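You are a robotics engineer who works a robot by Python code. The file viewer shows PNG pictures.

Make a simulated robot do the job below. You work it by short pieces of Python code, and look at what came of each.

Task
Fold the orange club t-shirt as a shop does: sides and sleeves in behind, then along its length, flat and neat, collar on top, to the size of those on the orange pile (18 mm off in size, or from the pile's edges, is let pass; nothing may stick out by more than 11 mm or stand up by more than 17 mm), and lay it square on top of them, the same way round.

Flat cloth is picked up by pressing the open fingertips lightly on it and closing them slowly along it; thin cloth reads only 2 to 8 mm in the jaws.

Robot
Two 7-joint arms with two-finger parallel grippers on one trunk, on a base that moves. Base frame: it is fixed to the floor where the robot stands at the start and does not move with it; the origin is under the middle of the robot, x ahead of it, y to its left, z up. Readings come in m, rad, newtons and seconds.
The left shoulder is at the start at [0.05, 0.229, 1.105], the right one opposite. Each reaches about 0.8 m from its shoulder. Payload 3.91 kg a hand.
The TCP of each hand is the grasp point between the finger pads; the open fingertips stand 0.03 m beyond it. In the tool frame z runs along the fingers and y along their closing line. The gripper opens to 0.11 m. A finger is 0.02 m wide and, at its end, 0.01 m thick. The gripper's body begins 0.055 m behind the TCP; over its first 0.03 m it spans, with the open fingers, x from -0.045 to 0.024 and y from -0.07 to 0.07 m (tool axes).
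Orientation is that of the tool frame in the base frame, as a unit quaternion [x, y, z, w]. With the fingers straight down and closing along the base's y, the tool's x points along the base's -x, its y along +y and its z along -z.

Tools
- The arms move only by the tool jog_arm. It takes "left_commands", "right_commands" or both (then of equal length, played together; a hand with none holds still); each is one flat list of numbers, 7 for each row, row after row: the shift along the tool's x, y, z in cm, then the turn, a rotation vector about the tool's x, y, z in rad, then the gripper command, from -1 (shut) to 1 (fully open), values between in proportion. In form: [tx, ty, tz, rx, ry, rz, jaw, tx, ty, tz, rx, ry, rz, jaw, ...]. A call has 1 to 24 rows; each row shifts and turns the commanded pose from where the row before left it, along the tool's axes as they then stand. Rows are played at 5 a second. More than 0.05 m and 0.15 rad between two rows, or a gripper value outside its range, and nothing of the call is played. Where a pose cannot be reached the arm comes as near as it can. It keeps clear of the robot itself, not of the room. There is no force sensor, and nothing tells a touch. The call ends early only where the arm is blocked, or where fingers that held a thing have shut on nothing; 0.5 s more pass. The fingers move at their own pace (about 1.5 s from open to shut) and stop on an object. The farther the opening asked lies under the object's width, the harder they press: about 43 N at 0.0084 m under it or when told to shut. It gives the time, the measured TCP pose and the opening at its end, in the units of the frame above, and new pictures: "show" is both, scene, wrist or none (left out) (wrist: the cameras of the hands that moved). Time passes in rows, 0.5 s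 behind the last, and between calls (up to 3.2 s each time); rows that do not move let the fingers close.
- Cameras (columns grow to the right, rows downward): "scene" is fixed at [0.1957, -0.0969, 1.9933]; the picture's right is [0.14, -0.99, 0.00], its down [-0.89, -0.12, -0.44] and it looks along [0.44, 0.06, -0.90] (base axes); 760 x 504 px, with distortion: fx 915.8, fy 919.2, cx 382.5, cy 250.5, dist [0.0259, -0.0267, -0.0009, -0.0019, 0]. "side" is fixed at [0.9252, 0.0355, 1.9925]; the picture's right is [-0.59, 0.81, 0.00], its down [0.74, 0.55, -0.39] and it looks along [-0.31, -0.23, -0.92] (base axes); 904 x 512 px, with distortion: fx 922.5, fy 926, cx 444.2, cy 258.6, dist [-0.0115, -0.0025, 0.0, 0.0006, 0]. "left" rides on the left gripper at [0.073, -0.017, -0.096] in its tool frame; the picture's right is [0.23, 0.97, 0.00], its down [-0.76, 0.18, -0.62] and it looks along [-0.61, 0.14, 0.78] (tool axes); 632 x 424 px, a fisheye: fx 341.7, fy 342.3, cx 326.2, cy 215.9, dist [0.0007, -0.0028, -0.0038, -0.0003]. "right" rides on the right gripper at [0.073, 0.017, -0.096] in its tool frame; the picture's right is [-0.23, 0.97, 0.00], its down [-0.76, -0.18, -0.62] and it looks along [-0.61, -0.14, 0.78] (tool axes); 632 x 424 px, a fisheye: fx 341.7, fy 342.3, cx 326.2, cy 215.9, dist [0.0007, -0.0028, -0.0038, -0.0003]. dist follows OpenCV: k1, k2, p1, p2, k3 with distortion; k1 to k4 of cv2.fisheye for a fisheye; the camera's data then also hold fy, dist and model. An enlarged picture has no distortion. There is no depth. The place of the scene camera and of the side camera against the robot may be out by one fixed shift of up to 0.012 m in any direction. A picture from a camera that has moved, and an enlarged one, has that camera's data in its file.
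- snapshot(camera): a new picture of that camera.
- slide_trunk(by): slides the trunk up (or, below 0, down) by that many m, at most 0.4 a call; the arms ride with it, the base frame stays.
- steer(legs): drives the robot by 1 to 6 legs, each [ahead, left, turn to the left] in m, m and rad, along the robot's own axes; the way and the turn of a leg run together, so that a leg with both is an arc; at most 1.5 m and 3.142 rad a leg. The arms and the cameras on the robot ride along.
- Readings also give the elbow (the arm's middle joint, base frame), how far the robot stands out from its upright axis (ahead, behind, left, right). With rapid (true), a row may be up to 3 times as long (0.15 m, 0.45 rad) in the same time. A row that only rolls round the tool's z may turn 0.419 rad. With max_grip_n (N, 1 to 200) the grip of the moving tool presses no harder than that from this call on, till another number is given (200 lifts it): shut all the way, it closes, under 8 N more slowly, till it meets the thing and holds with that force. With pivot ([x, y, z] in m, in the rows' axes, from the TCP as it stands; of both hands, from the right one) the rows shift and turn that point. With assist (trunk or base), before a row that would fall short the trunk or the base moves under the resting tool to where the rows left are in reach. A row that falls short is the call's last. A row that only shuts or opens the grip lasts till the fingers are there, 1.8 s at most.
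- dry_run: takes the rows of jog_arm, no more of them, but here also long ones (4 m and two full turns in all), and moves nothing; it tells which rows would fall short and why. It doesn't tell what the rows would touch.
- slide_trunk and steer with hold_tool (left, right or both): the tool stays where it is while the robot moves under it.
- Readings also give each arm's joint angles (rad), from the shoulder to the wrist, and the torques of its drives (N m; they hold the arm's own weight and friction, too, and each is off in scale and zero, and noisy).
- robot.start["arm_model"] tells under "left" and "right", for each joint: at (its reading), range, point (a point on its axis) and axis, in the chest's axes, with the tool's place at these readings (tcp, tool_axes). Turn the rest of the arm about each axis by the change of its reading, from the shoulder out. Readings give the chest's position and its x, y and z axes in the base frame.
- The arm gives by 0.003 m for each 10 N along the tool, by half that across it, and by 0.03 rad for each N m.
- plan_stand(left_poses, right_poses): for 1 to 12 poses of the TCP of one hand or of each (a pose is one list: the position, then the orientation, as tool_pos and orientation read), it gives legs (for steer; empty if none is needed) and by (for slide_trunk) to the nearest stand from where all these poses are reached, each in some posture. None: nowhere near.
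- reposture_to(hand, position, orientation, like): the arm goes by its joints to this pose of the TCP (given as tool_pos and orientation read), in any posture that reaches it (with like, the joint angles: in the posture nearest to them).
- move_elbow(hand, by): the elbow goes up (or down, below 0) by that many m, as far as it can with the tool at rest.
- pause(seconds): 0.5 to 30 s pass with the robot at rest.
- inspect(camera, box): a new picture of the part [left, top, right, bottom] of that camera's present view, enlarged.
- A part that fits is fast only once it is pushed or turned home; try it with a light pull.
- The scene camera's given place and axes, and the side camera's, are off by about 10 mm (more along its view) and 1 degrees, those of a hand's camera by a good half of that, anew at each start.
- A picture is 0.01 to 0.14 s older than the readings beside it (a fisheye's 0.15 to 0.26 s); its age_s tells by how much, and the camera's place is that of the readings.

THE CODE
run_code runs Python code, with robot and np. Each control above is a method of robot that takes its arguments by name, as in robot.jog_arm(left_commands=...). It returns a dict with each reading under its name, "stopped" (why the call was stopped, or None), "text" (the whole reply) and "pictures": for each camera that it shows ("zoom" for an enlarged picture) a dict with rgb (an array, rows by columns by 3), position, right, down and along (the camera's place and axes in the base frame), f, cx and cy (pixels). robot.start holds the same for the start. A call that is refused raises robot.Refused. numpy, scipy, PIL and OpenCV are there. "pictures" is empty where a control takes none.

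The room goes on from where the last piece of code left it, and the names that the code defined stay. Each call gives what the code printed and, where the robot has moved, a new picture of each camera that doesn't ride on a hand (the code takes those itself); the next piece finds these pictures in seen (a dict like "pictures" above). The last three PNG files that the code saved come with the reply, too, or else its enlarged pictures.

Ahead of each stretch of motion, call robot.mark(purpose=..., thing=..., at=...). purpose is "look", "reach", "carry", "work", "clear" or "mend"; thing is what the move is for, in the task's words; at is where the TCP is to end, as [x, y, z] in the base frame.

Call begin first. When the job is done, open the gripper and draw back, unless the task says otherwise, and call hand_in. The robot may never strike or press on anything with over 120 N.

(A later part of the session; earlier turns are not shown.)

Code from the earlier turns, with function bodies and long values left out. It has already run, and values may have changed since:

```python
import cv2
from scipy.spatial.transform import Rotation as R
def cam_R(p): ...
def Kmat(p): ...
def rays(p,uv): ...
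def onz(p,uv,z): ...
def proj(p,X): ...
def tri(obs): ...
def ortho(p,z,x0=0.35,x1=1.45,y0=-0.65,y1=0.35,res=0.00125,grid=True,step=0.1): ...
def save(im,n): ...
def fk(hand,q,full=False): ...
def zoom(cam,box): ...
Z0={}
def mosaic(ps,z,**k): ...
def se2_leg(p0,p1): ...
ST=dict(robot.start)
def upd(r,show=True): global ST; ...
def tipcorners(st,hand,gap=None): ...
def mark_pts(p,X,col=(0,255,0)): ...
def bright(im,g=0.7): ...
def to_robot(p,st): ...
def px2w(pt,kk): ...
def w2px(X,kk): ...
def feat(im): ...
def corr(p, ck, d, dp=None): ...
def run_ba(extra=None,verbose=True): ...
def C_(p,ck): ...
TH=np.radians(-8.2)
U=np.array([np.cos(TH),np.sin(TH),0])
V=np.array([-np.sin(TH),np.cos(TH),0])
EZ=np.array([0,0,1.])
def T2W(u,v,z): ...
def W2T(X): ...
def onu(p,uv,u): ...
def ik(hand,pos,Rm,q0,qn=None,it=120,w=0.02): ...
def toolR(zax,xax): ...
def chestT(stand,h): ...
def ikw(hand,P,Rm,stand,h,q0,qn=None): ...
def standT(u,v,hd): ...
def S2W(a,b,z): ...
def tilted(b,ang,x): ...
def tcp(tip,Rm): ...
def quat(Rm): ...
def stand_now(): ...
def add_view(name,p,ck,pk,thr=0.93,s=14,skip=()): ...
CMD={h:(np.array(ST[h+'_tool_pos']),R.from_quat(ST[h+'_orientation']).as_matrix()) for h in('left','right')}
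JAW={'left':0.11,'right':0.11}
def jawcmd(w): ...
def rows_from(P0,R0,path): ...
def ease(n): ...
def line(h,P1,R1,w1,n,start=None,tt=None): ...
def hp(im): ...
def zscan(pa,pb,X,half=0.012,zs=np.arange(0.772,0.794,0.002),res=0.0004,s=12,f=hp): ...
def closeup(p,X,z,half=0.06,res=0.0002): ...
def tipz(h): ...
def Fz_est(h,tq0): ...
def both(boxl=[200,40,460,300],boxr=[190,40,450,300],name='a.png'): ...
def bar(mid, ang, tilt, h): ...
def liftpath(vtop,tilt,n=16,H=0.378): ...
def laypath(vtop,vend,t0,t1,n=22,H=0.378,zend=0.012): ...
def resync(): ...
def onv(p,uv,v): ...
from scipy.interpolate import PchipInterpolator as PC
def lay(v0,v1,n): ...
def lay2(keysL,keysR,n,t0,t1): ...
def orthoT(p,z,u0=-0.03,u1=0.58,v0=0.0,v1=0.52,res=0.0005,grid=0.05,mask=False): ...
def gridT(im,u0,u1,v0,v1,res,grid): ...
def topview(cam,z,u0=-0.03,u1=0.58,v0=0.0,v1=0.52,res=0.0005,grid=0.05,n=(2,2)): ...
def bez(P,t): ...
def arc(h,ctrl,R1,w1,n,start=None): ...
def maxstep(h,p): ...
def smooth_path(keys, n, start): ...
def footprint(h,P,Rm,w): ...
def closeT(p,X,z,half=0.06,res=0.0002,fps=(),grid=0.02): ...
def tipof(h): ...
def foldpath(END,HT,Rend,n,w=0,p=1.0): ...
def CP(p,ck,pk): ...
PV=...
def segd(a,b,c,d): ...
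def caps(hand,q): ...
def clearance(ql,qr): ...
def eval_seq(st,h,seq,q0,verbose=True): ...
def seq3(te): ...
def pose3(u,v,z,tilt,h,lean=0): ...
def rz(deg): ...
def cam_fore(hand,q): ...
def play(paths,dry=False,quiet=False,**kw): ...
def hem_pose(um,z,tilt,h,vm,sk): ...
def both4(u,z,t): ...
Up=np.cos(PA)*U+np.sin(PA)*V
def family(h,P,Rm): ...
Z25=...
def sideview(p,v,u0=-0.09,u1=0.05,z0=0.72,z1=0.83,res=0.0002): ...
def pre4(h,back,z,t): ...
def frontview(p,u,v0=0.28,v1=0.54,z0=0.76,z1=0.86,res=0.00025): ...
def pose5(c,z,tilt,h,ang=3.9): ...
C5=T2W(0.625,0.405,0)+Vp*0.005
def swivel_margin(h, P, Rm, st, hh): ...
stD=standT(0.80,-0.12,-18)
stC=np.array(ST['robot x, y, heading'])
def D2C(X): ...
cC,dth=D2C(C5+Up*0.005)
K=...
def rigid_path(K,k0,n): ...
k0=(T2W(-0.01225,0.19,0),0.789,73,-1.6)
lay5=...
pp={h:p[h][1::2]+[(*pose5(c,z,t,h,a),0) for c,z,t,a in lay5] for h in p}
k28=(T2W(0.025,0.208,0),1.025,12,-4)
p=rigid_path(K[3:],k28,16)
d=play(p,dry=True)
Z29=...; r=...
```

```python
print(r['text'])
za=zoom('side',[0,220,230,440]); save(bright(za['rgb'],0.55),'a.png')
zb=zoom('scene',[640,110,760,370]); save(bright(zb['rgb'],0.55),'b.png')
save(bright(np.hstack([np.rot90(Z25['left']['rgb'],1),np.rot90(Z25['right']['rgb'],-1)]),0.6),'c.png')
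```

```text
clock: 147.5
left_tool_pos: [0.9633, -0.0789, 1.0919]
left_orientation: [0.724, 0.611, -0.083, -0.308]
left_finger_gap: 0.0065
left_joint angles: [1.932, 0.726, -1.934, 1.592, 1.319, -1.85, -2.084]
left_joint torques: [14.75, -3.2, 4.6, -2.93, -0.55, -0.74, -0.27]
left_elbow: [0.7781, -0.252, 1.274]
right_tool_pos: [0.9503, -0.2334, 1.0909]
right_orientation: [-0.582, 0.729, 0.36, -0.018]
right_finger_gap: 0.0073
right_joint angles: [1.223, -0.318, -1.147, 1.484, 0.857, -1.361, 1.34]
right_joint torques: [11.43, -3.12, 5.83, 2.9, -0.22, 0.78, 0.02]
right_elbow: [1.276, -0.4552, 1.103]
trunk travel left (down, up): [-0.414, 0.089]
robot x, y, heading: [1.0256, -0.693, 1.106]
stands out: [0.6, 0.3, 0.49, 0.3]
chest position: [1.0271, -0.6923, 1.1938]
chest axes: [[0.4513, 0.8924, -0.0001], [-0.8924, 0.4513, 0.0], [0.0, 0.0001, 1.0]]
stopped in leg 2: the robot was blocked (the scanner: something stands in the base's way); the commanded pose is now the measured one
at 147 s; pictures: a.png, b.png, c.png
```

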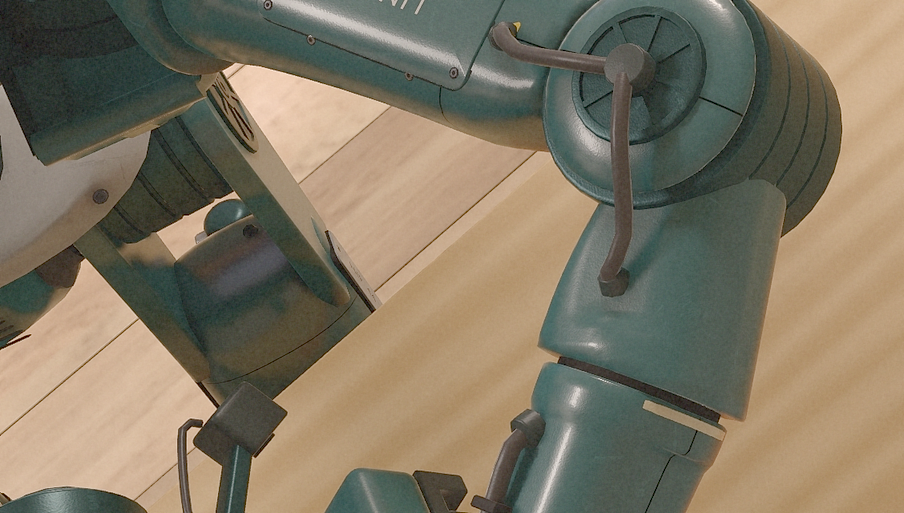

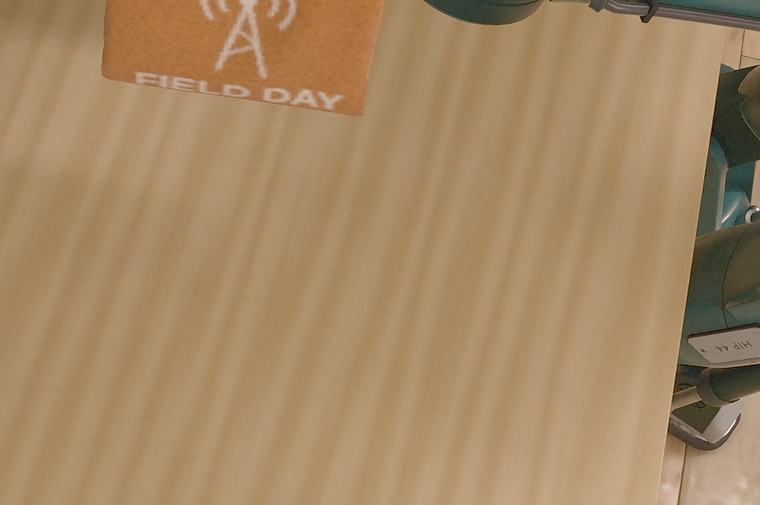

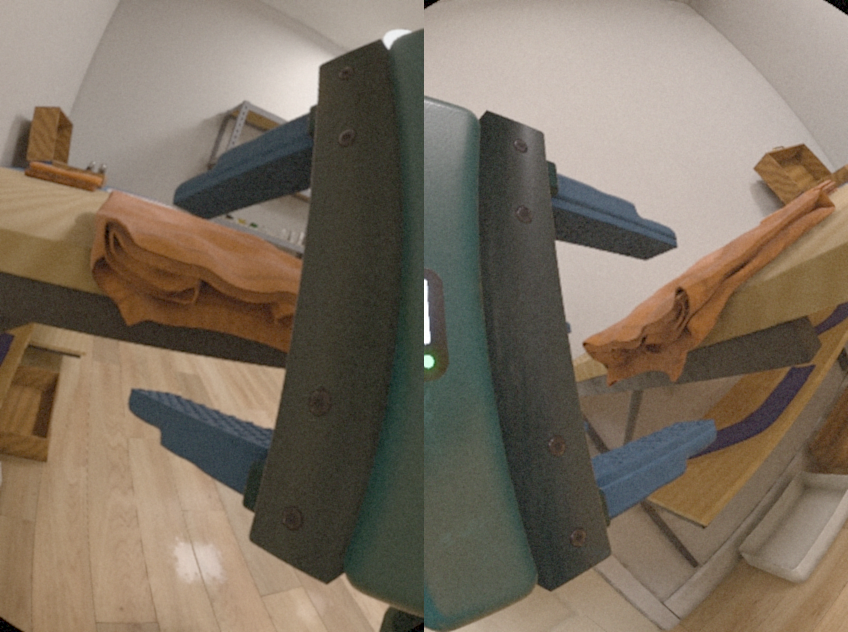

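```python
q=to_robot(C_(za,'side'),ST)
def ony(p,uv,y):
    d=rays(p,uv); o=np.array(p['position']); return o+d*((y-o[1])/d[:,1])[:,None]
print('bolt',ony(q,[(100,196)],0.115))
for y in (0.2,0.22,0.24): print(y,ony(q,[(236,112),(345,265),(375,308)],y).round(3).tolist())
stN=np.array(ST['robot x, y, heading'])
def try_stand(u,v,hd,dz,seq):
    s_=standT(u,v,hd); dth=stN[2]-s_[2]; Rz=R.from_euler('z',dth).as_matrix()
    pp={h:[] for h in CMD}
    for s,z,t in seq:
        c=Rz@(C5+Up*s-np.r_[s_[:2],0])+np.r_[stN[:2],0]
        for h in CMD: pp[h].append((*pose5(c,z-dz,t,h,4.6+np.degrees(dth)),0))
    print(u,v,hd,dz,end=' : '); return play(pp,dry=True)
seqL=[(0.02,1.045,-33),(0.06,0.99,-33),(0.11,0.93,-32),(0.16,0.875,-30),(0.205,0.83,-28),(0.225,0.85,-26),(0.235,0.90,-20)]
for c in ((0.80,-0.152,-18.4,0),(0.82,-0.152,-18.4,0),(0.84,-0.152,-14,0),(0.80,-0.152,-18.4,-0.05),(0.82,-0.152,-18.4,-0.05)): try_stand(*c,seqL)
```

```text
bolt [[0.0054 0.115  0.8775]]
0.2 [[0.002, 0.2, 0.895], [0.053, 0.2, 0.765], [0.069, 0.2, 0.726]]
0.22 [[0.056, 0.22, 0.993], [0.102, 0.22, 0.875], [0.117, 0.22, 0.84]]
0.24 [[0.11, 0.24, 1.092], [0.152, 0.24, 0.986], [0.165, 0.24, 0.954]]
0.8 -0.152 -18.4 0 : every row is in reach
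0.82 -0.152 -18.4 0 : every row is in reach
0.84 -0.152 -14 0 : every row is in reach
0.8 -0.152 -18.4 -0.05 : every row is in reach
0.82 -0.152 -18.4 -0.05 : every row is in reach
at 147 s; pictures: scene, side
```

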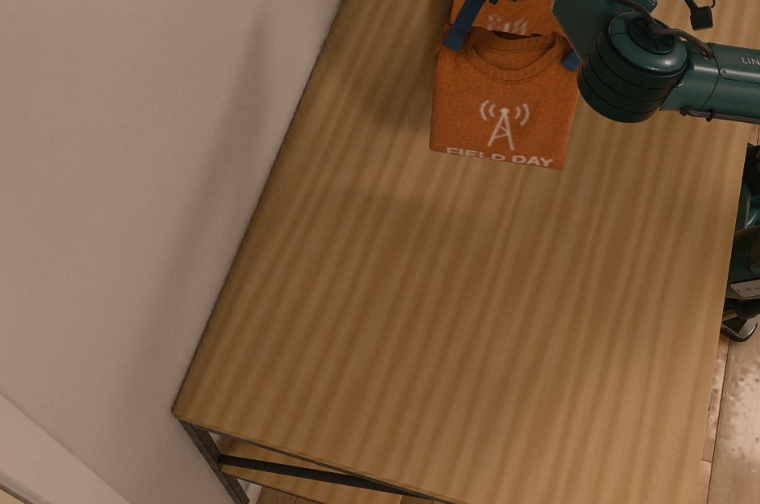

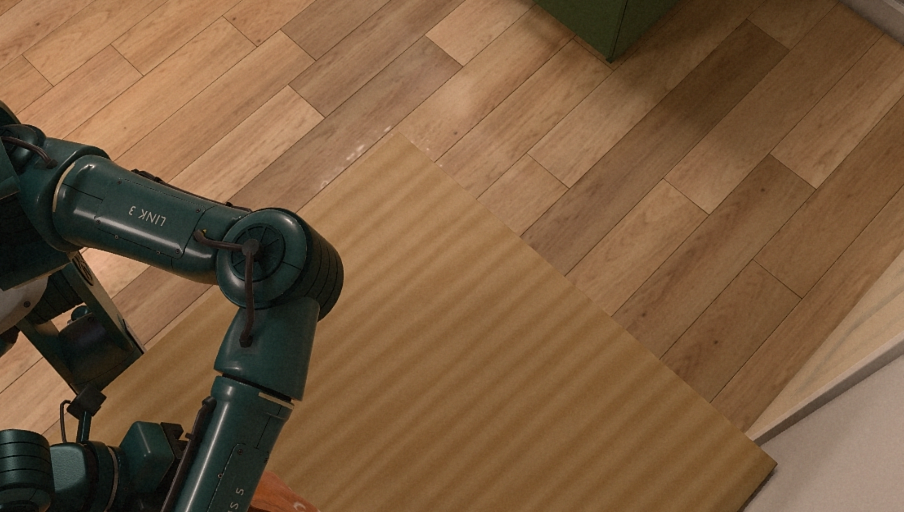

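```python
Z29['rp']=zoom('right',[0,110,170,310]); Z29['lp']=zoom('left',[500,160,632,380])
kw=dict(u0=0.60,u1=0.92,v0=0.28,v1=0.56,res=0.0005,grid=0.02)
PV['r29']=C_(Z29['rp'],'right'); PV['l29']=C_(Z29['lp'],'left'); print(W2T(PV['r29']['position']),W2T(PV['l29']['position']))
ims=[bright(orthoT(PV[k],0.817,**kw)) for k in ('r29','l29','l2','sc')]
save(np.vstack([np.hstack(ims[:2]),np.hstack(ims[2:])]),'a.png')
save(bright(zoom('scene',[400,0,620,190])['rgb']),'b.png')
for c in ((0.84,-0.16,-15,0),(0.84,-0.17,-15,0),(0.85,-0.165,-13,0),(0.83,-0.17,-17,0)): try_stand(*c,seqL)
```

```text
[[0.5298 0.1815 1.143 ]] [[0.5356 0.4922 1.1941]]
0.84 -0.16 -15 0 : every row is in reach
0.84 -0.17 -15 0 : every row is in reach
0.85 -0.165 -13 0 : every row is in reach
0.83 -0.17 -17 0 : every row is in reach
at 147 s; pictures: scene, side, a.png, b.png
```

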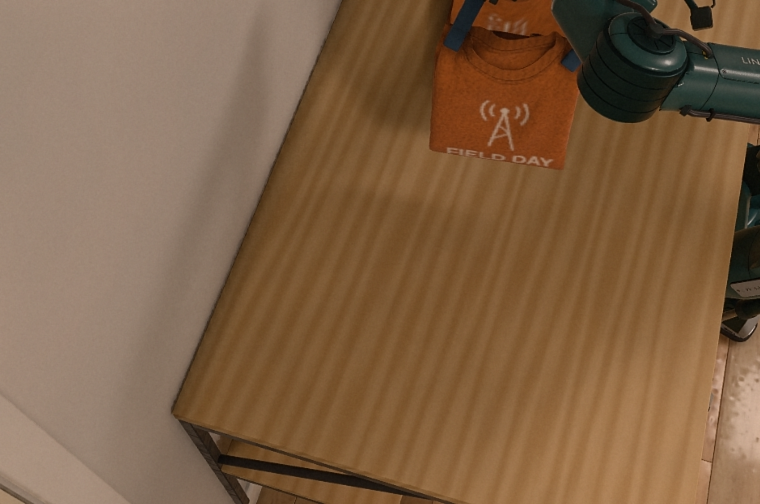

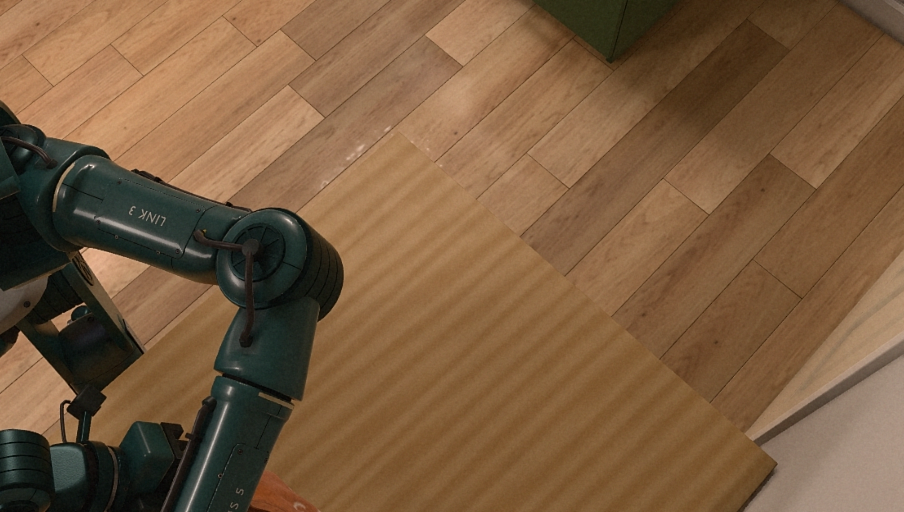

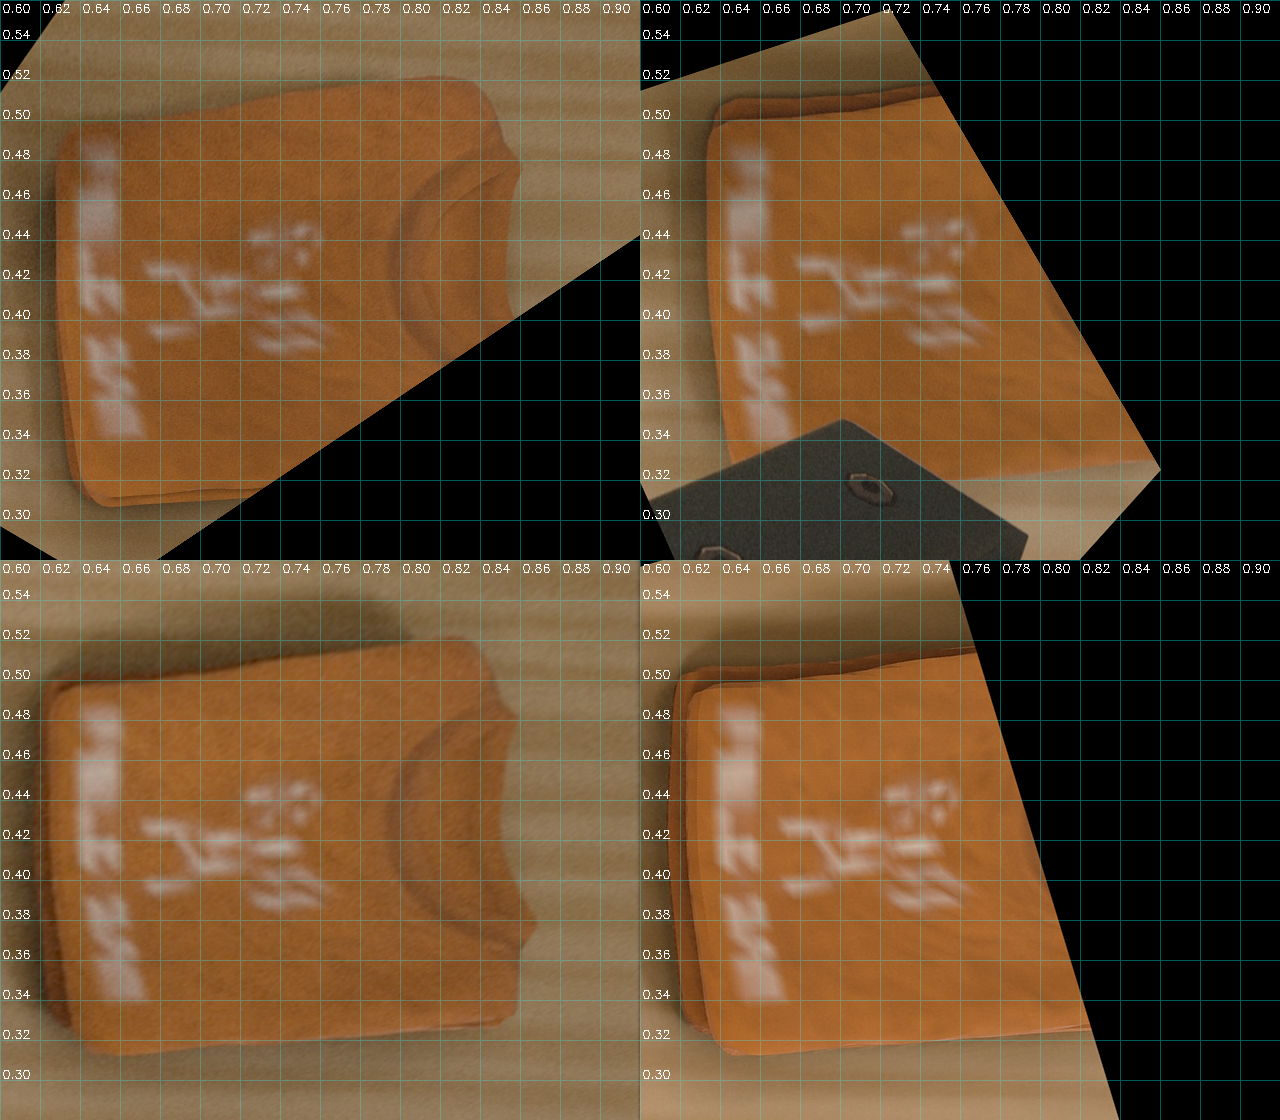

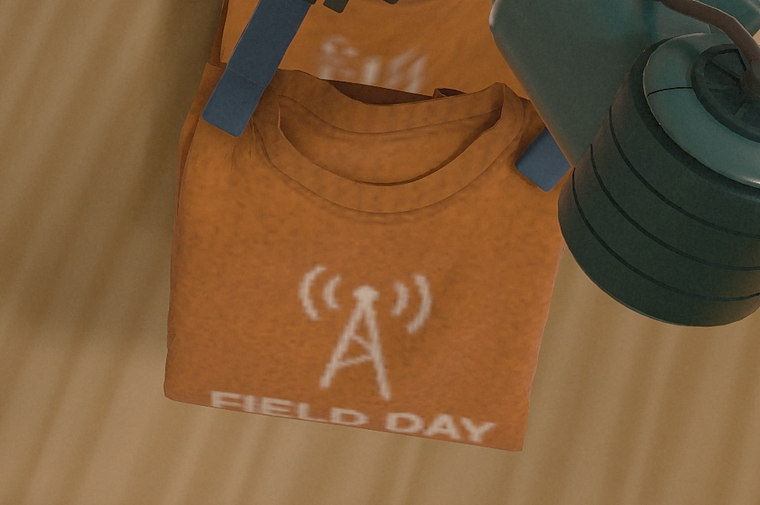

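```python
PA=np.radians(6.0); Up=np.cos(PA)*U+np.sin(PA)*V; Vp=np.cross(EZ,Up); C5=T2W(0.629,0.409,0)
stD=standT(0.838,-0.162,-15)
robot.mark(purpose='carry',thing='orange club t-shirt',at=list(pose5(C5+Up*0.199,0.83,-28,'left',4.6)[0]))
r=upd(robot.steer(legs=[se2_leg(np.array(ST['robot x, y, heading']),stD)]),False); print(r['stopped'],r['robot x, y, heading'],stD); resync()
print(W2T(np.array(ST['robot x, y, heading'][:2])),[W2T(tipof(h)) for h in CMD],r['left_finger_gap'],r['right_finger_gap'],r['chest position'])
Z30={c:robot.snapshot(camera=c)['pictures'][c] for c in ('left','right')}; ST30=dict(ST)
save(bright(np.hstack([Z30['left']['rgb'],Z30['right']['rgb']])),'a.png')
stN=np.array(ST['robot x, y, heading']); uv_=W2T(stN[:2])[0]
try_stand(uv_[0],uv_[1],np.degrees(stN[2]-TH)-90,0,seqL)
```

```text
None [1.2204, -0.7351, 1.165] [ 1.2152 -0.7353  1.1659]
[[ 0.8431 -0.1611  0.    ]] [array([[0.6404, 0.4323, 1.0681]]), array([[0.6598, 0.2831, 1.0688]])] 0.0065 0.0073 [1.222, -0.7365, 1.1937]
0.8431475341618098 -0.16105217566990254 -15.050416867259088 0 : every row is in reach
at 150 s; pictures: scene, side, a.png
```

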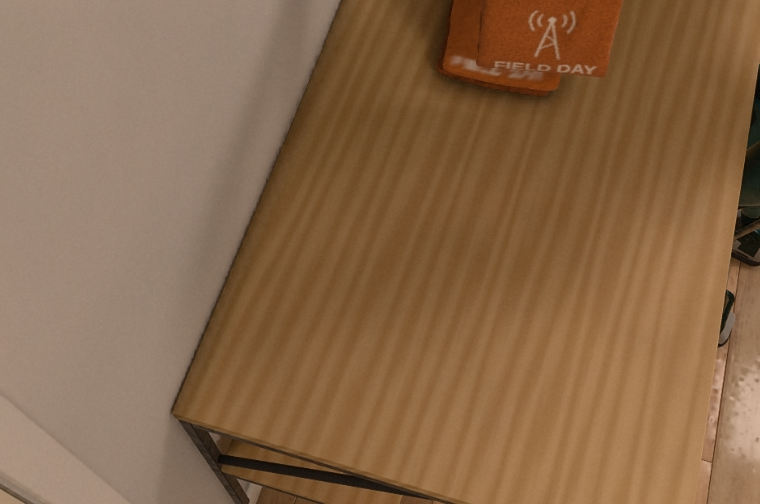

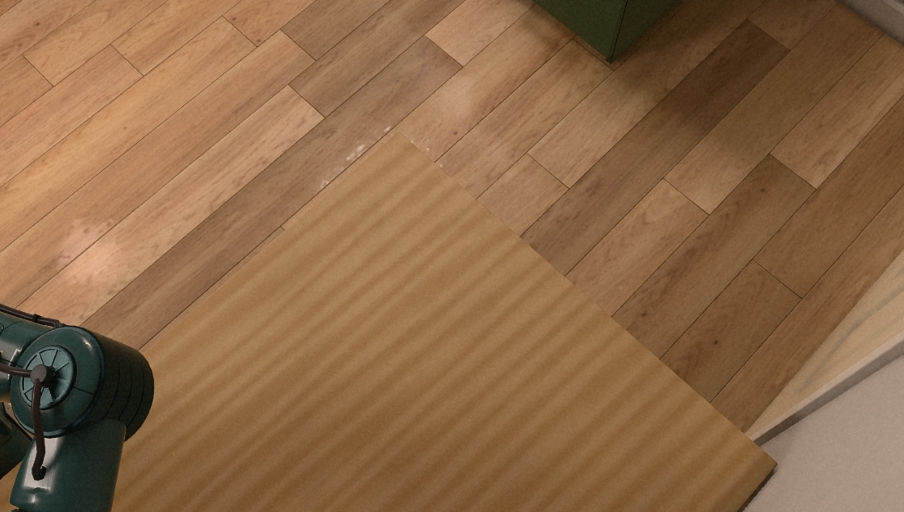

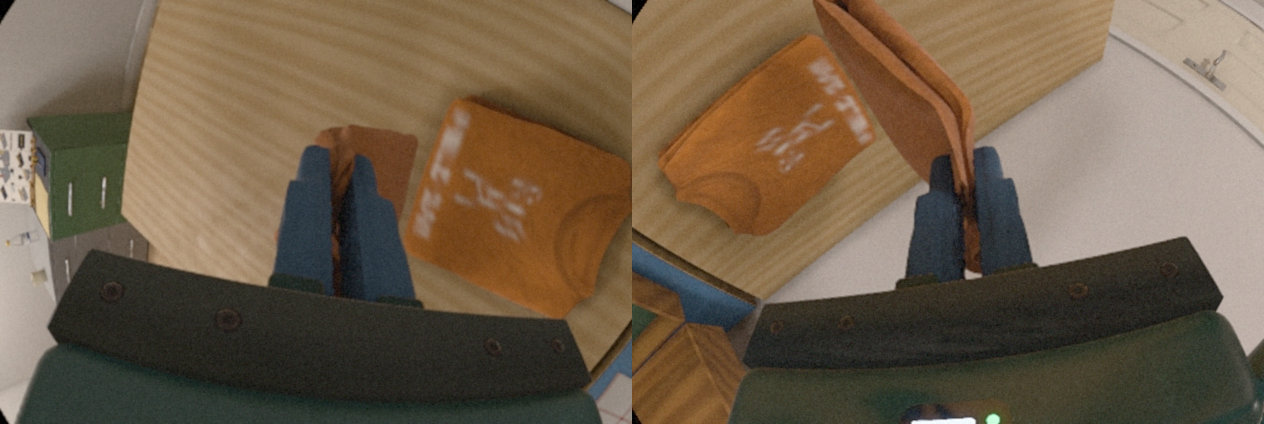

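```python
Z30['rp']=zoom('right',[15,0,275,260]); Z30['lp']=zoom('left',[385,80,632,330]); Z30['sc']=zoom('scene',[430,0,640,139])
PV['r30']=C_(Z30['rp'],'right'); PV['l30']=C_(Z30['lp'],'left'); print(W2T(PV['r30']['position']),W2T(PV['l30']['position']))
ims=[bright(orthoT(PV[k],0.817,**kw)) for k in ('r30','l30')]
save(np.hstack(ims),'a.png')
save(bright(np.hstack([Z30['lp']['rgb'],Z30['rp']['rgb']])),'b.png'); save(bright(Z30['sc']['rgb']),'c.png')
for k in ('r30','l30'): pass
for z in (0.81,0.815,0.82,0.825):
    out=[]
    for (u0,v0) in ((0.655,0.44),(0.74,0.42),(0.83,0.43)):
        a=feat(orthoT(PV['r30'],z,u0-0.04,u0+0.04,v0-0.06,v0+0.06,0.0005,0)); b=feat(orthoT(PV['l30'],z,u0-0.04,u0+0.04,v0-0.06,v0+0.06,0.0005,0))
        m=cv2.matchTemplate(b,a[24:-24,24:-24],cv2.TM_CCOEFF_NORMED); _,mx,_,(j,i)=cv2.minMaxLoc(m); out.append(((j-24)*0.5,-(i-24)*0.5,round(mx,2)))
    print(z,out)
```

```text
[[0.7093 0.1575 1.1433]] [[0.6957 0.4678 1.1942]]
0.81 [(5.0, -4.5, 0.9), (4.5, -2.5, 0.96), (-0.5, 5.5, 0.18)]
0.815 [(5.0, -0.5, 0.88), (4.5, 2.0, 0.96), (-0.5, 10.0, 0.17)]
0.82 [(4.5, 3.5, 0.86), (4.0, 6.5, 0.96), (8.0, 5.0, 0.23)]
0.825 [(4.0, 8.5, 0.84), (4.0, 11.5, 0.96), (7.5, 12.0, 0.43)]
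at 150 s; pictures: a.png, b.png, c.png
```

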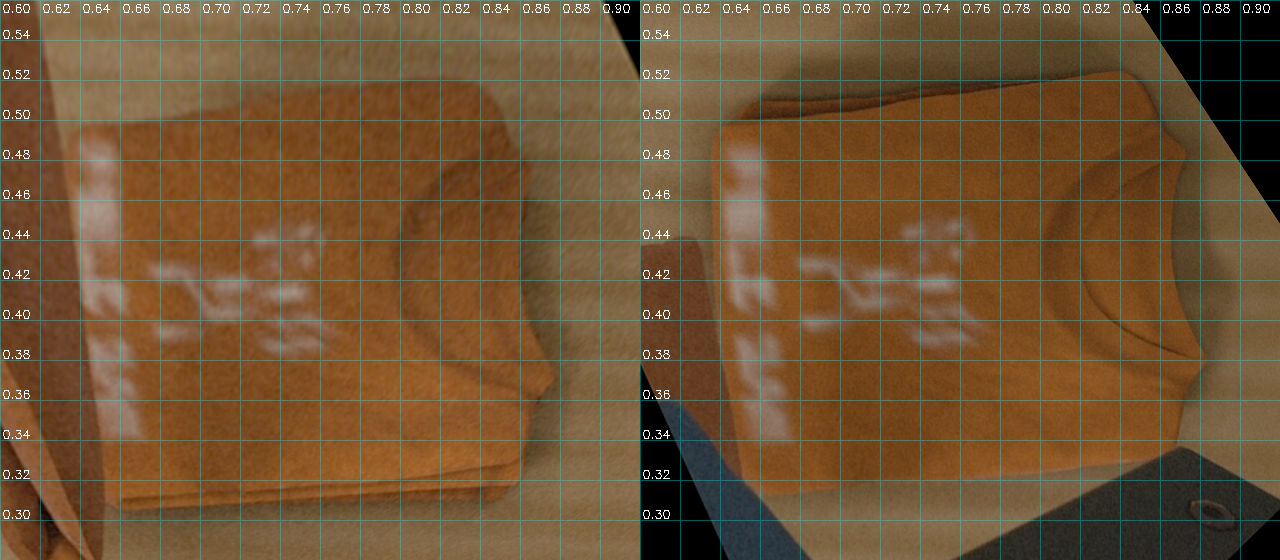

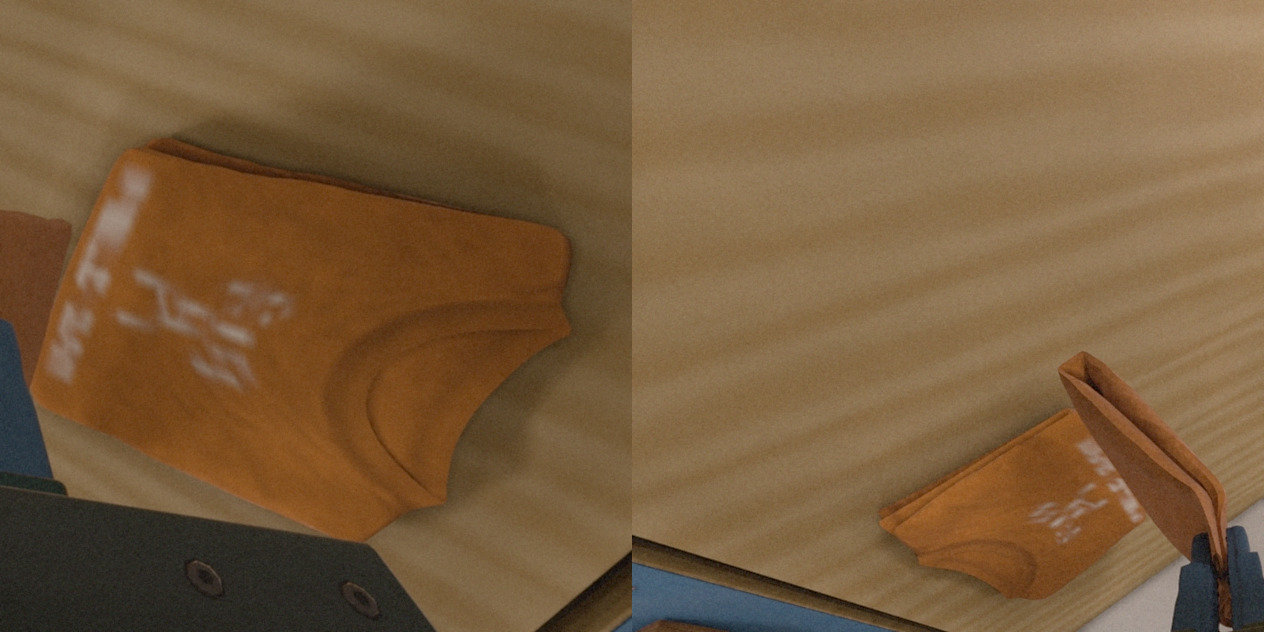

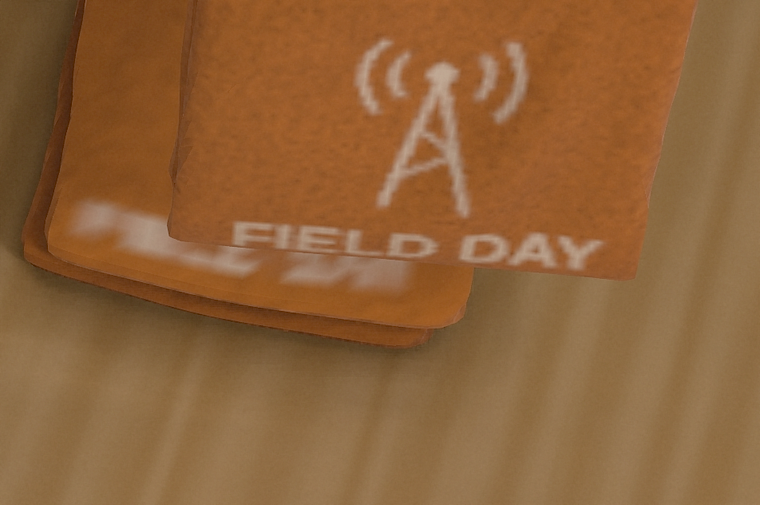

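```python
s30=C_(Z30['sc'],'scene')
for n,o in [('near front',[(PV['r30'],(451,352)),(s30,(637,277))]),('near back',[(PV['r30'],(428,370)),(s30,(640,262))]),('far',[(PV['l30'],(30,212)),(s30,(168,236))])]:
    X,e=tri(o); print(n,W2T(X),e)
print(W2T(onz(PV['l30'],[(68,222),(0,210)],0.866)),W2T(onz(PV['r30'],[(451,352),(428,370)],0.868)),W2T(onz(s30,[(637,277),(168,236)],0.868)))
```

```text
near front [[0.6371 0.2493 0.8799]] [0.000383464905178139, 0.0003834649051781972]
near back [[0.6558 0.2526 0.8699]] [0.00470085249684313, 0.0047008524968430426]
far [[0.6107 0.4411 0.8672]] [0.0009551196843953482, 0.0009551196843953636]
[[0.634  0.445  0.866 ]
 [0.592  0.4362 0.866 ]] [[0.6339 0.2539 0.868 ]
 [0.657  0.2579 0.868 ]] [[0.6465 0.2481 0.868 ]
 [0.6103 0.4401 0.868 ]]
at 150 s; pictures: none, as the robot has not moved
```

```python
PA=np.radians(6.1); Up=np.cos(PA)*U+np.sin(PA)*V; Vp=np.cross(EZ,Up); F5=T2W(0.637,0.4045,0); ANG=4.7
def hm(s,lat=0): return F5+Up*s+Vp*(0.0095-0.0045*s/0.199+lat)
tl,tr=tipof('left'),tipof('right'); cm=(tl+tr)/2; dl=tl-tr
kN=(np.r_[cm[:2],0],cm[2],-33,np.degrees(np.arctan2(-dl@U,dl@V))); print(kN,np.linalg.norm(dl))
print([np.round(pose5(*kN[:3],h,kN[3])[0]-CMD[h][0],4) for h in CMD],[np.round(R.from_matrix(pose5(*kN[:3],h,kN[3])[1]@CMD[h][1].T).as_rotvec(),3) for h in CMD])
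K5=[(hm(0.010),1.035,-33,ANG),(hm(0.017),1.012,-33,ANG),(hm(0.04),0.987,-33,ANG),(hm(0.085),0.943,-32,ANG)]
p=rigid_path(K5,kN,18); print([maxstep(h,p[h]) for h in p]); d=play(p,dry=True)
if 'every row' in d['text']:
    robot.mark(purpose='carry',thing='orange club t-shirt',at=list(pose5(hm(0.199),0.83,-28,'left',ANG)[0]))
    r=play(p)
    Z31={c:robot.snapshot(camera=c)['pictures'][c] for c in ('left','right')}
    save(bright(np.hstack([Z31['left']['rgb'],Z31['right']['rgb']])),'a.png')
    save(bright(zoom('scene',[400,0,620,146])['rgb']),'b.png')
```

```text
(array([ 1.1033, -0.1941,  0.    ]), np.float64(1.0684420194304898), -33, np.float64(7.405459970643884)) 0.15036796151256746
[array([-0.0001, -0.0001,  0.0004]), array([-0.0001, -0.0001, -0.0003])] [array([ 0.003, -0.004, -0.003]), array([ 0.002, -0.002, -0.003])]
[(np.float64(1.6090083162805278), np.float64(0.009870567709239615)), (np.float64(1.6090083162805278), np.float64(0.00860217124818241))]
every row is in reach
left pos [1.2018, -0.0768, 0.9673] err mm [ 0.4 -0.2  0.1] rot [ 0.    -0.002 -0.002] gap 0.0065 tq [17.13, -2.18, 3.79, -2.45, -0.49, -0.7, -0.29]
right pos [1.1912, -0.2316, 0.9651] err mm [ 0.4 -0.2 -0.4] rot [ 0.    -0.001  0.003] gap 0.0073 tq [12.8, -3.92, 5.75, 3.42, -0.11, 0.69, 0.02]
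chest z 1.1941 qL [1.635, 0.419, -1.957, 1.152, 1.229, -1.593, -2.119] qR [1.089, -0.12, -1.295, 1.379, 0.841, -1.072, 1.197]
at 155 s; pictures: scene, side, a.png, b.png
```

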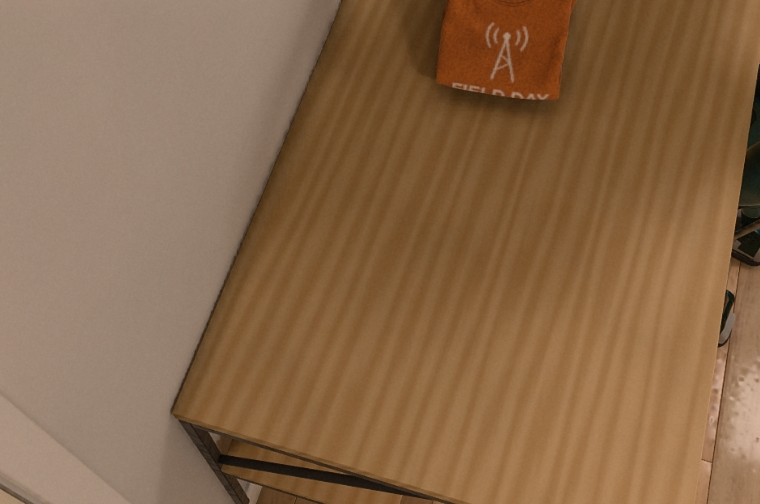

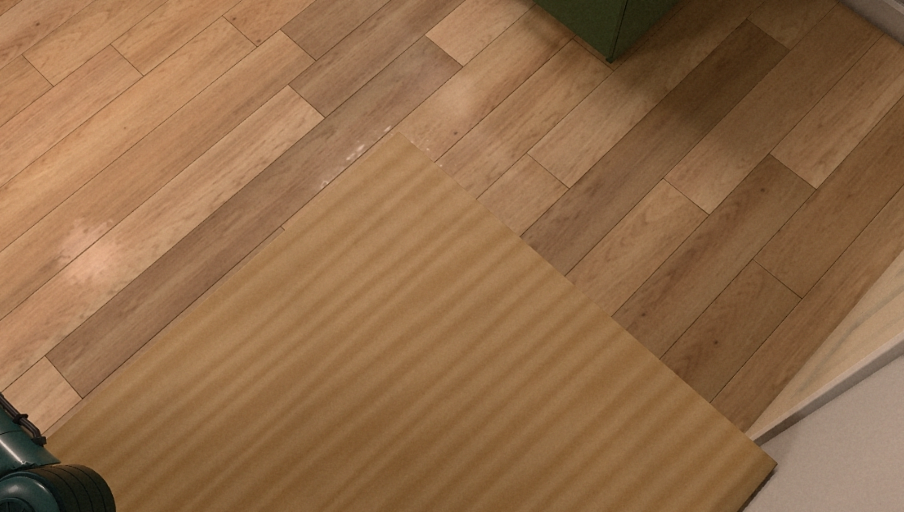

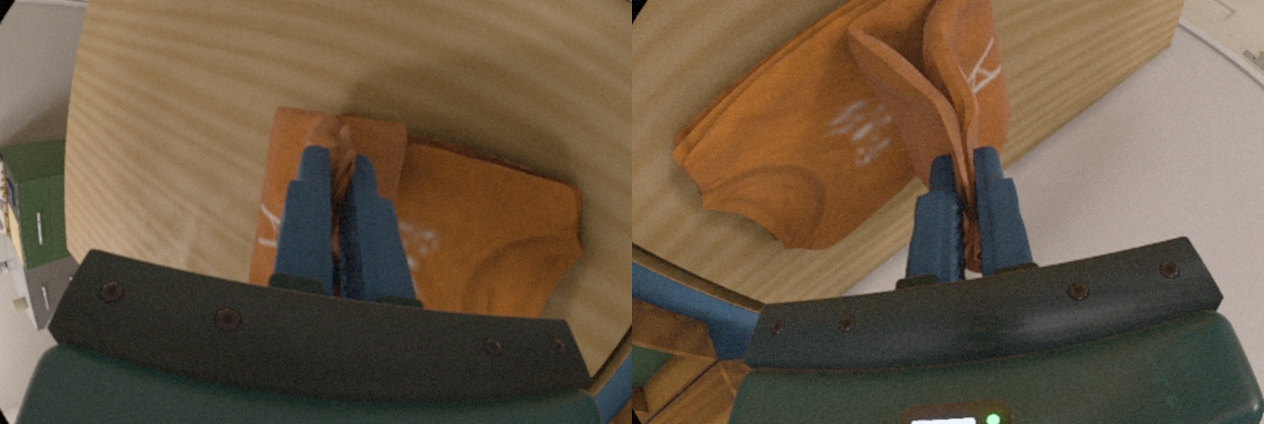

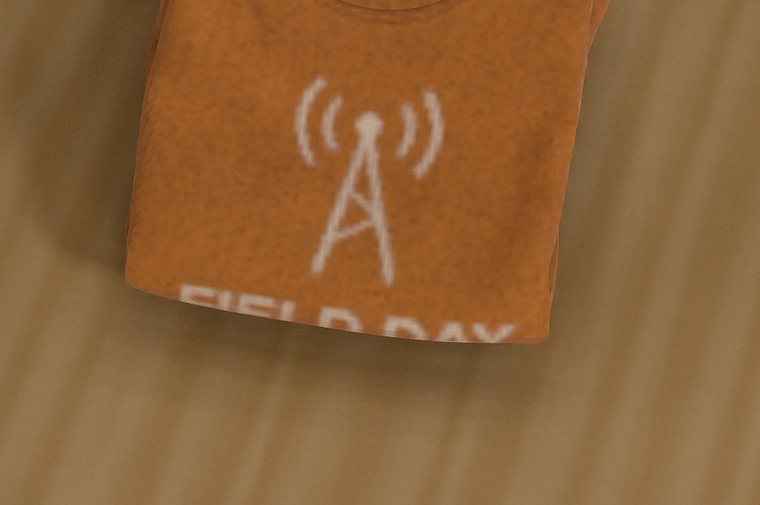

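```python
for h in ['left','right']:
    print(h, W2T(tipof(h)), CMD[h][0], JAW[h])
p=robot.snapshot(camera='left')['pictures']['left']; q=robot.snapshot(camera='right')['pictures']['right']
s=robot.snapshot(camera='scene')['pictures']['scene']
from PIL import Image
Image.fromarray(np.hstack([p['rgb'],q['rgb']])).save('hands.png')
Image.fromarray(s['rgb']).save('scene.png')
```

```text
left [[0.7146 0.496  0.943 ]] [ 1.2014 -0.0766  0.9672] 0
right [[0.7269 0.3461 0.943 ]] [ 1.1908 -0.2314  0.9655] 0
at 155 s; pictures: hands.png, scene.png
```

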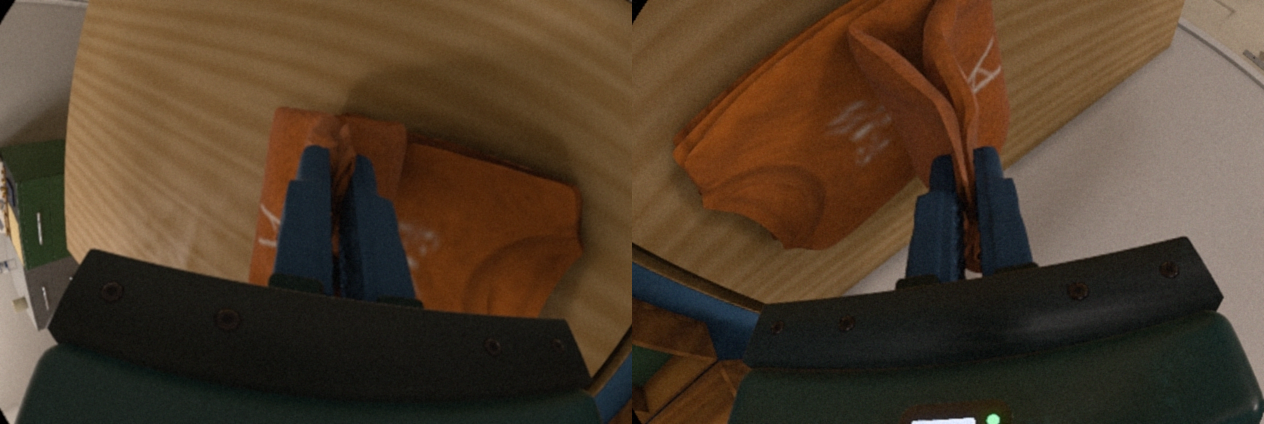

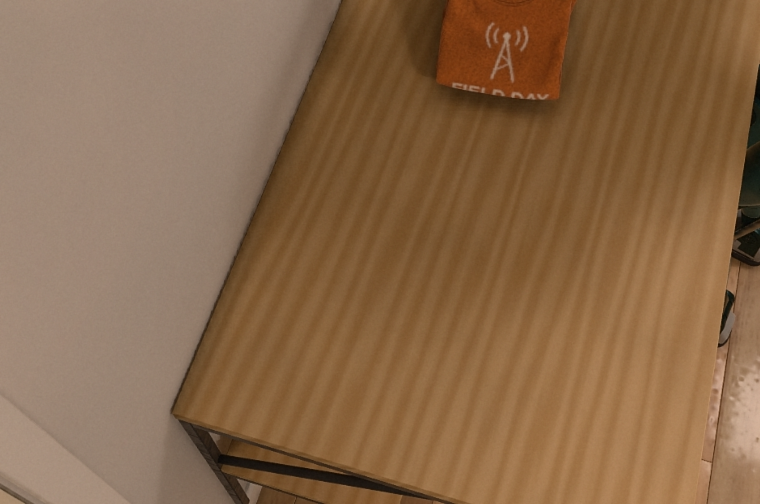

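```python
k0=(hm(0.085),0.943,-32,ANG)
K=[(hm(0.14),0.898,-30.5,ANG),(hm(0.182),0.848,-29,ANG)]
pp=rigid_path(K,k0,9)
print([maxstep(h,pp[h]) for h in pp])
r=play(pp,dry=True); print(r['text'][:600])
```

```text
[(np.float64(1.9594767247560518), np.float64(0.007671509743888641)), (np.float64(1.9609982873263603), np.float64(0.007671509743888642))]
every row is in reach
every row is in reach
at 155 s; pictures: scene, side
```

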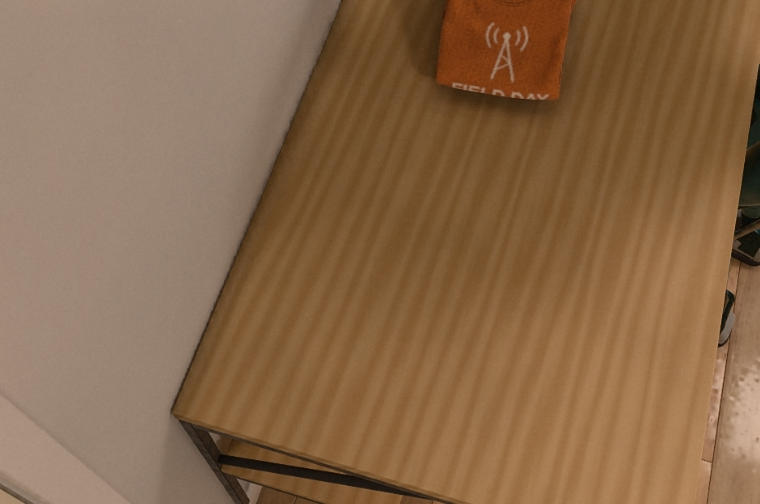

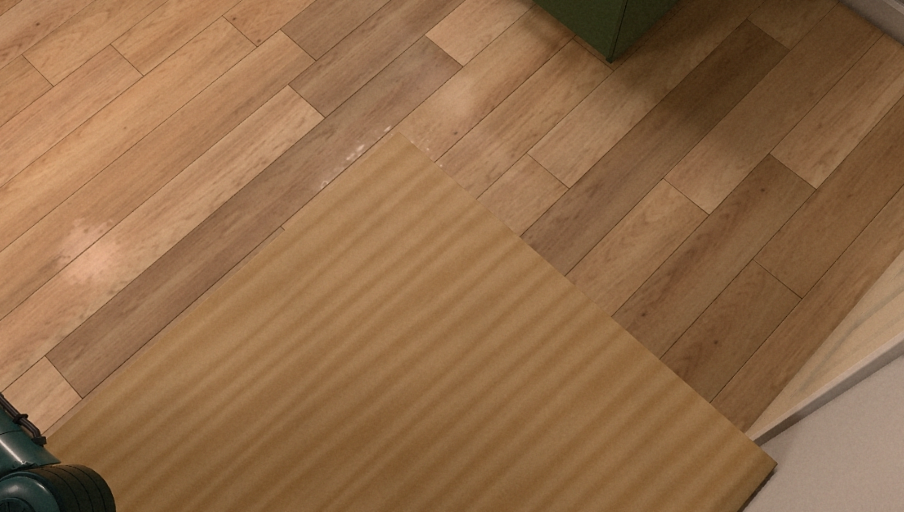

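```python
m=hm(0.182); robot.mark(purpose='carry',thing='orange club t-shirt onto the orange pile',at=[float(m[0]),float(m[1]),0.873])
r=play(pp,show='wrist'); print(r['stopped'])
for h in ['left','right']: print(h, W2T(tipof(h)), np.array(ST[h+'_tool_pos'])-CMD[h][0])
p=robot.snapshot(camera='left')['pictures']['left']; q=robot.snapshot(camera='right')['pictures']['right']
save(bright(np.hstack([p['rgb'],q['rgb']])),'hands.png')
z=zoom('scene',[400,0,620,146]); save(np.hstack([Z0['sc_pile']['rgb'] if isinstance(Z0['sc_pile'],dict) else Z0['sc_pile'],z['rgb']]),'sc.png')
```

```text
left pos [1.2965, -0.0827, 0.8729] err mm [-0.4 -0.4 -0.1] rot [ 0.003  0.003 -0.004] gap 0.0067 tq [17.87, -2.1, 2.18, -2.02, -0.29, -0.28, -0.14]
right pos [1.2872, -0.2382, 0.8707] err mm [ 0.7 -1.1 -0.5] rot [ 0.002  0.003 -0.002] gap 0.0073 tq [12.76, -2.37, 5.6, 3.18, -0.05, 0.5, 0.01]
chest z 1.1943 qL [1.384, 0.035, -1.918, 0.599, 1.196, -1.445, -2.182] qR [0.962, 0.117, -1.346, 1.412, 0.845, -0.911, 1.038]
None
left [[0.8112 0.5041 0.848 ]] [-0.0004 -0.0004 -0.0001]
right [[0.8236 0.3542 0.848 ]] [ 0.0007 -0.0011 -0.0005]
at 157 s; pictures: scene, side, hands.png, sc.png
```

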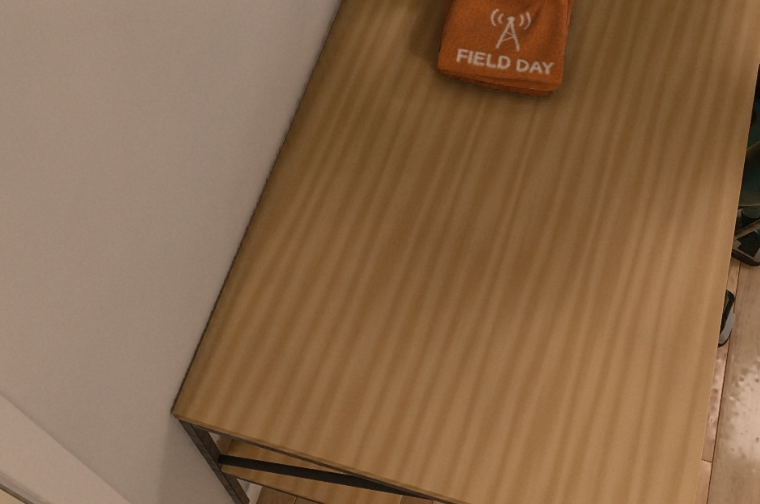

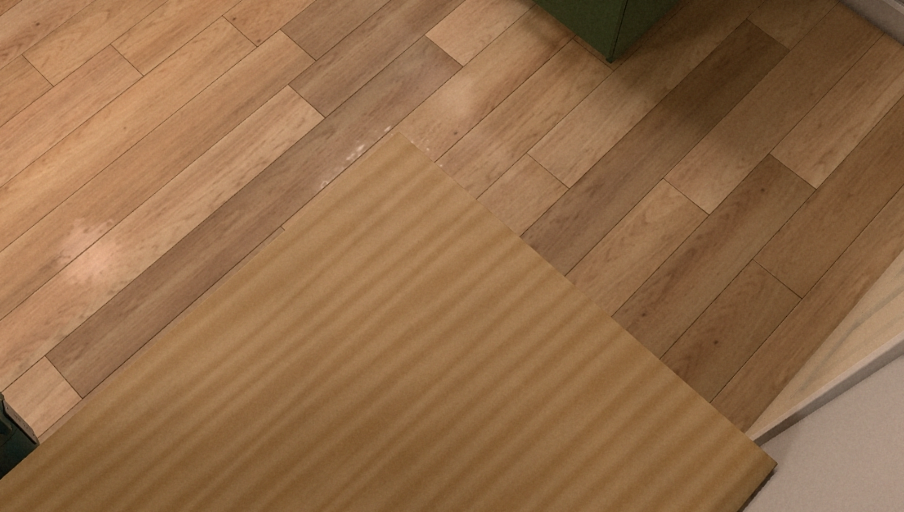

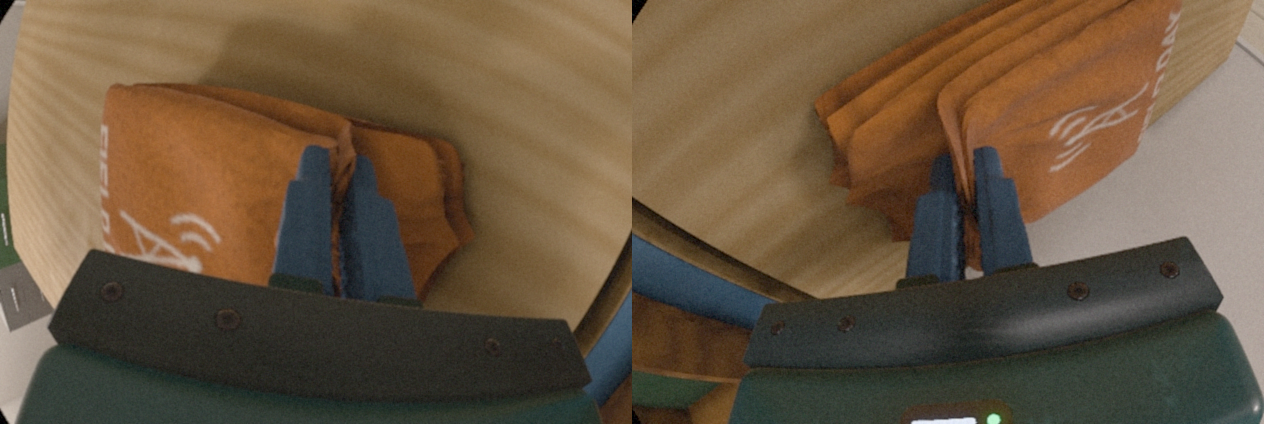

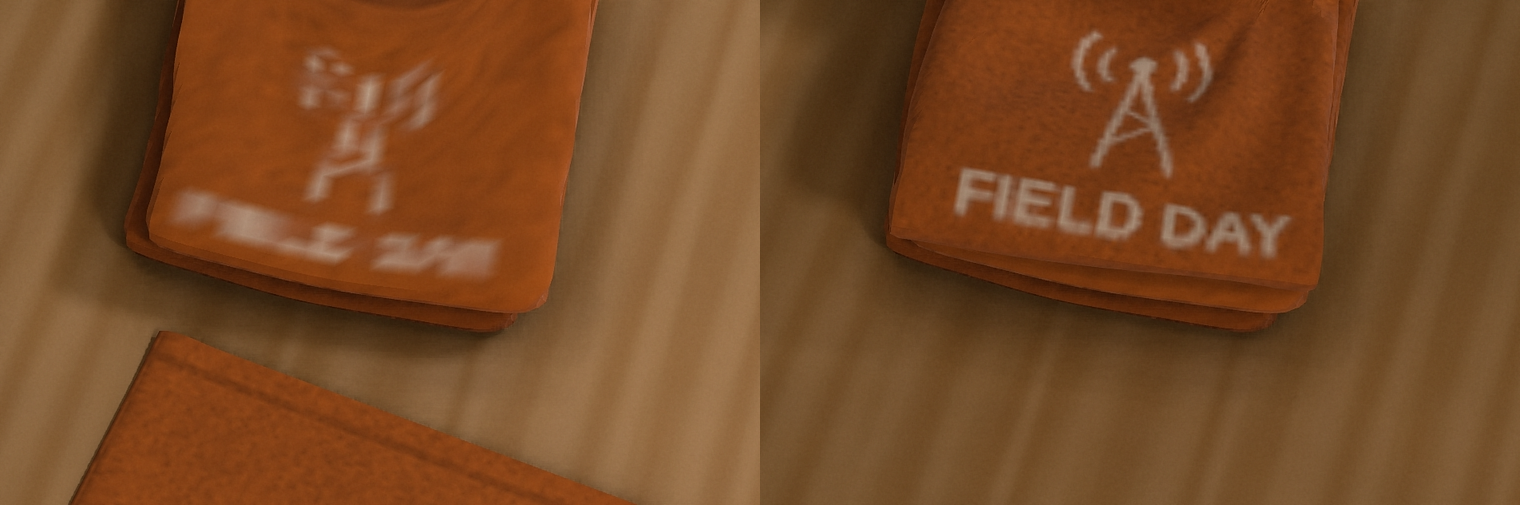

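```python
zs=C_(zoom('scene',[420,0,600,120]),'scene')
save(bright(zs['rgb']),'sc.png'); print(zs['rgb'].shape)
zl=zoom('left',[80,40,500,320]); zr=zoom('right',[160,0,580,280])
save(bright(zl['rgb']),'l.png'); save(bright(zr['rgb']),'r.png'); print(zl['rgb'].shape,zr['rgb'].shape)
print(kw)
```

```text
(505, 760, 3)
(632, 632, 3) (632, 632, 3)
{'u0': 0.6, 'u1': 0.92, 'v0': 0.28, 'v1': 0.56, 'res': 0.0005, 'grid': 0.02}
at 157 s; pictures: sc.png, l.png, r.png
```

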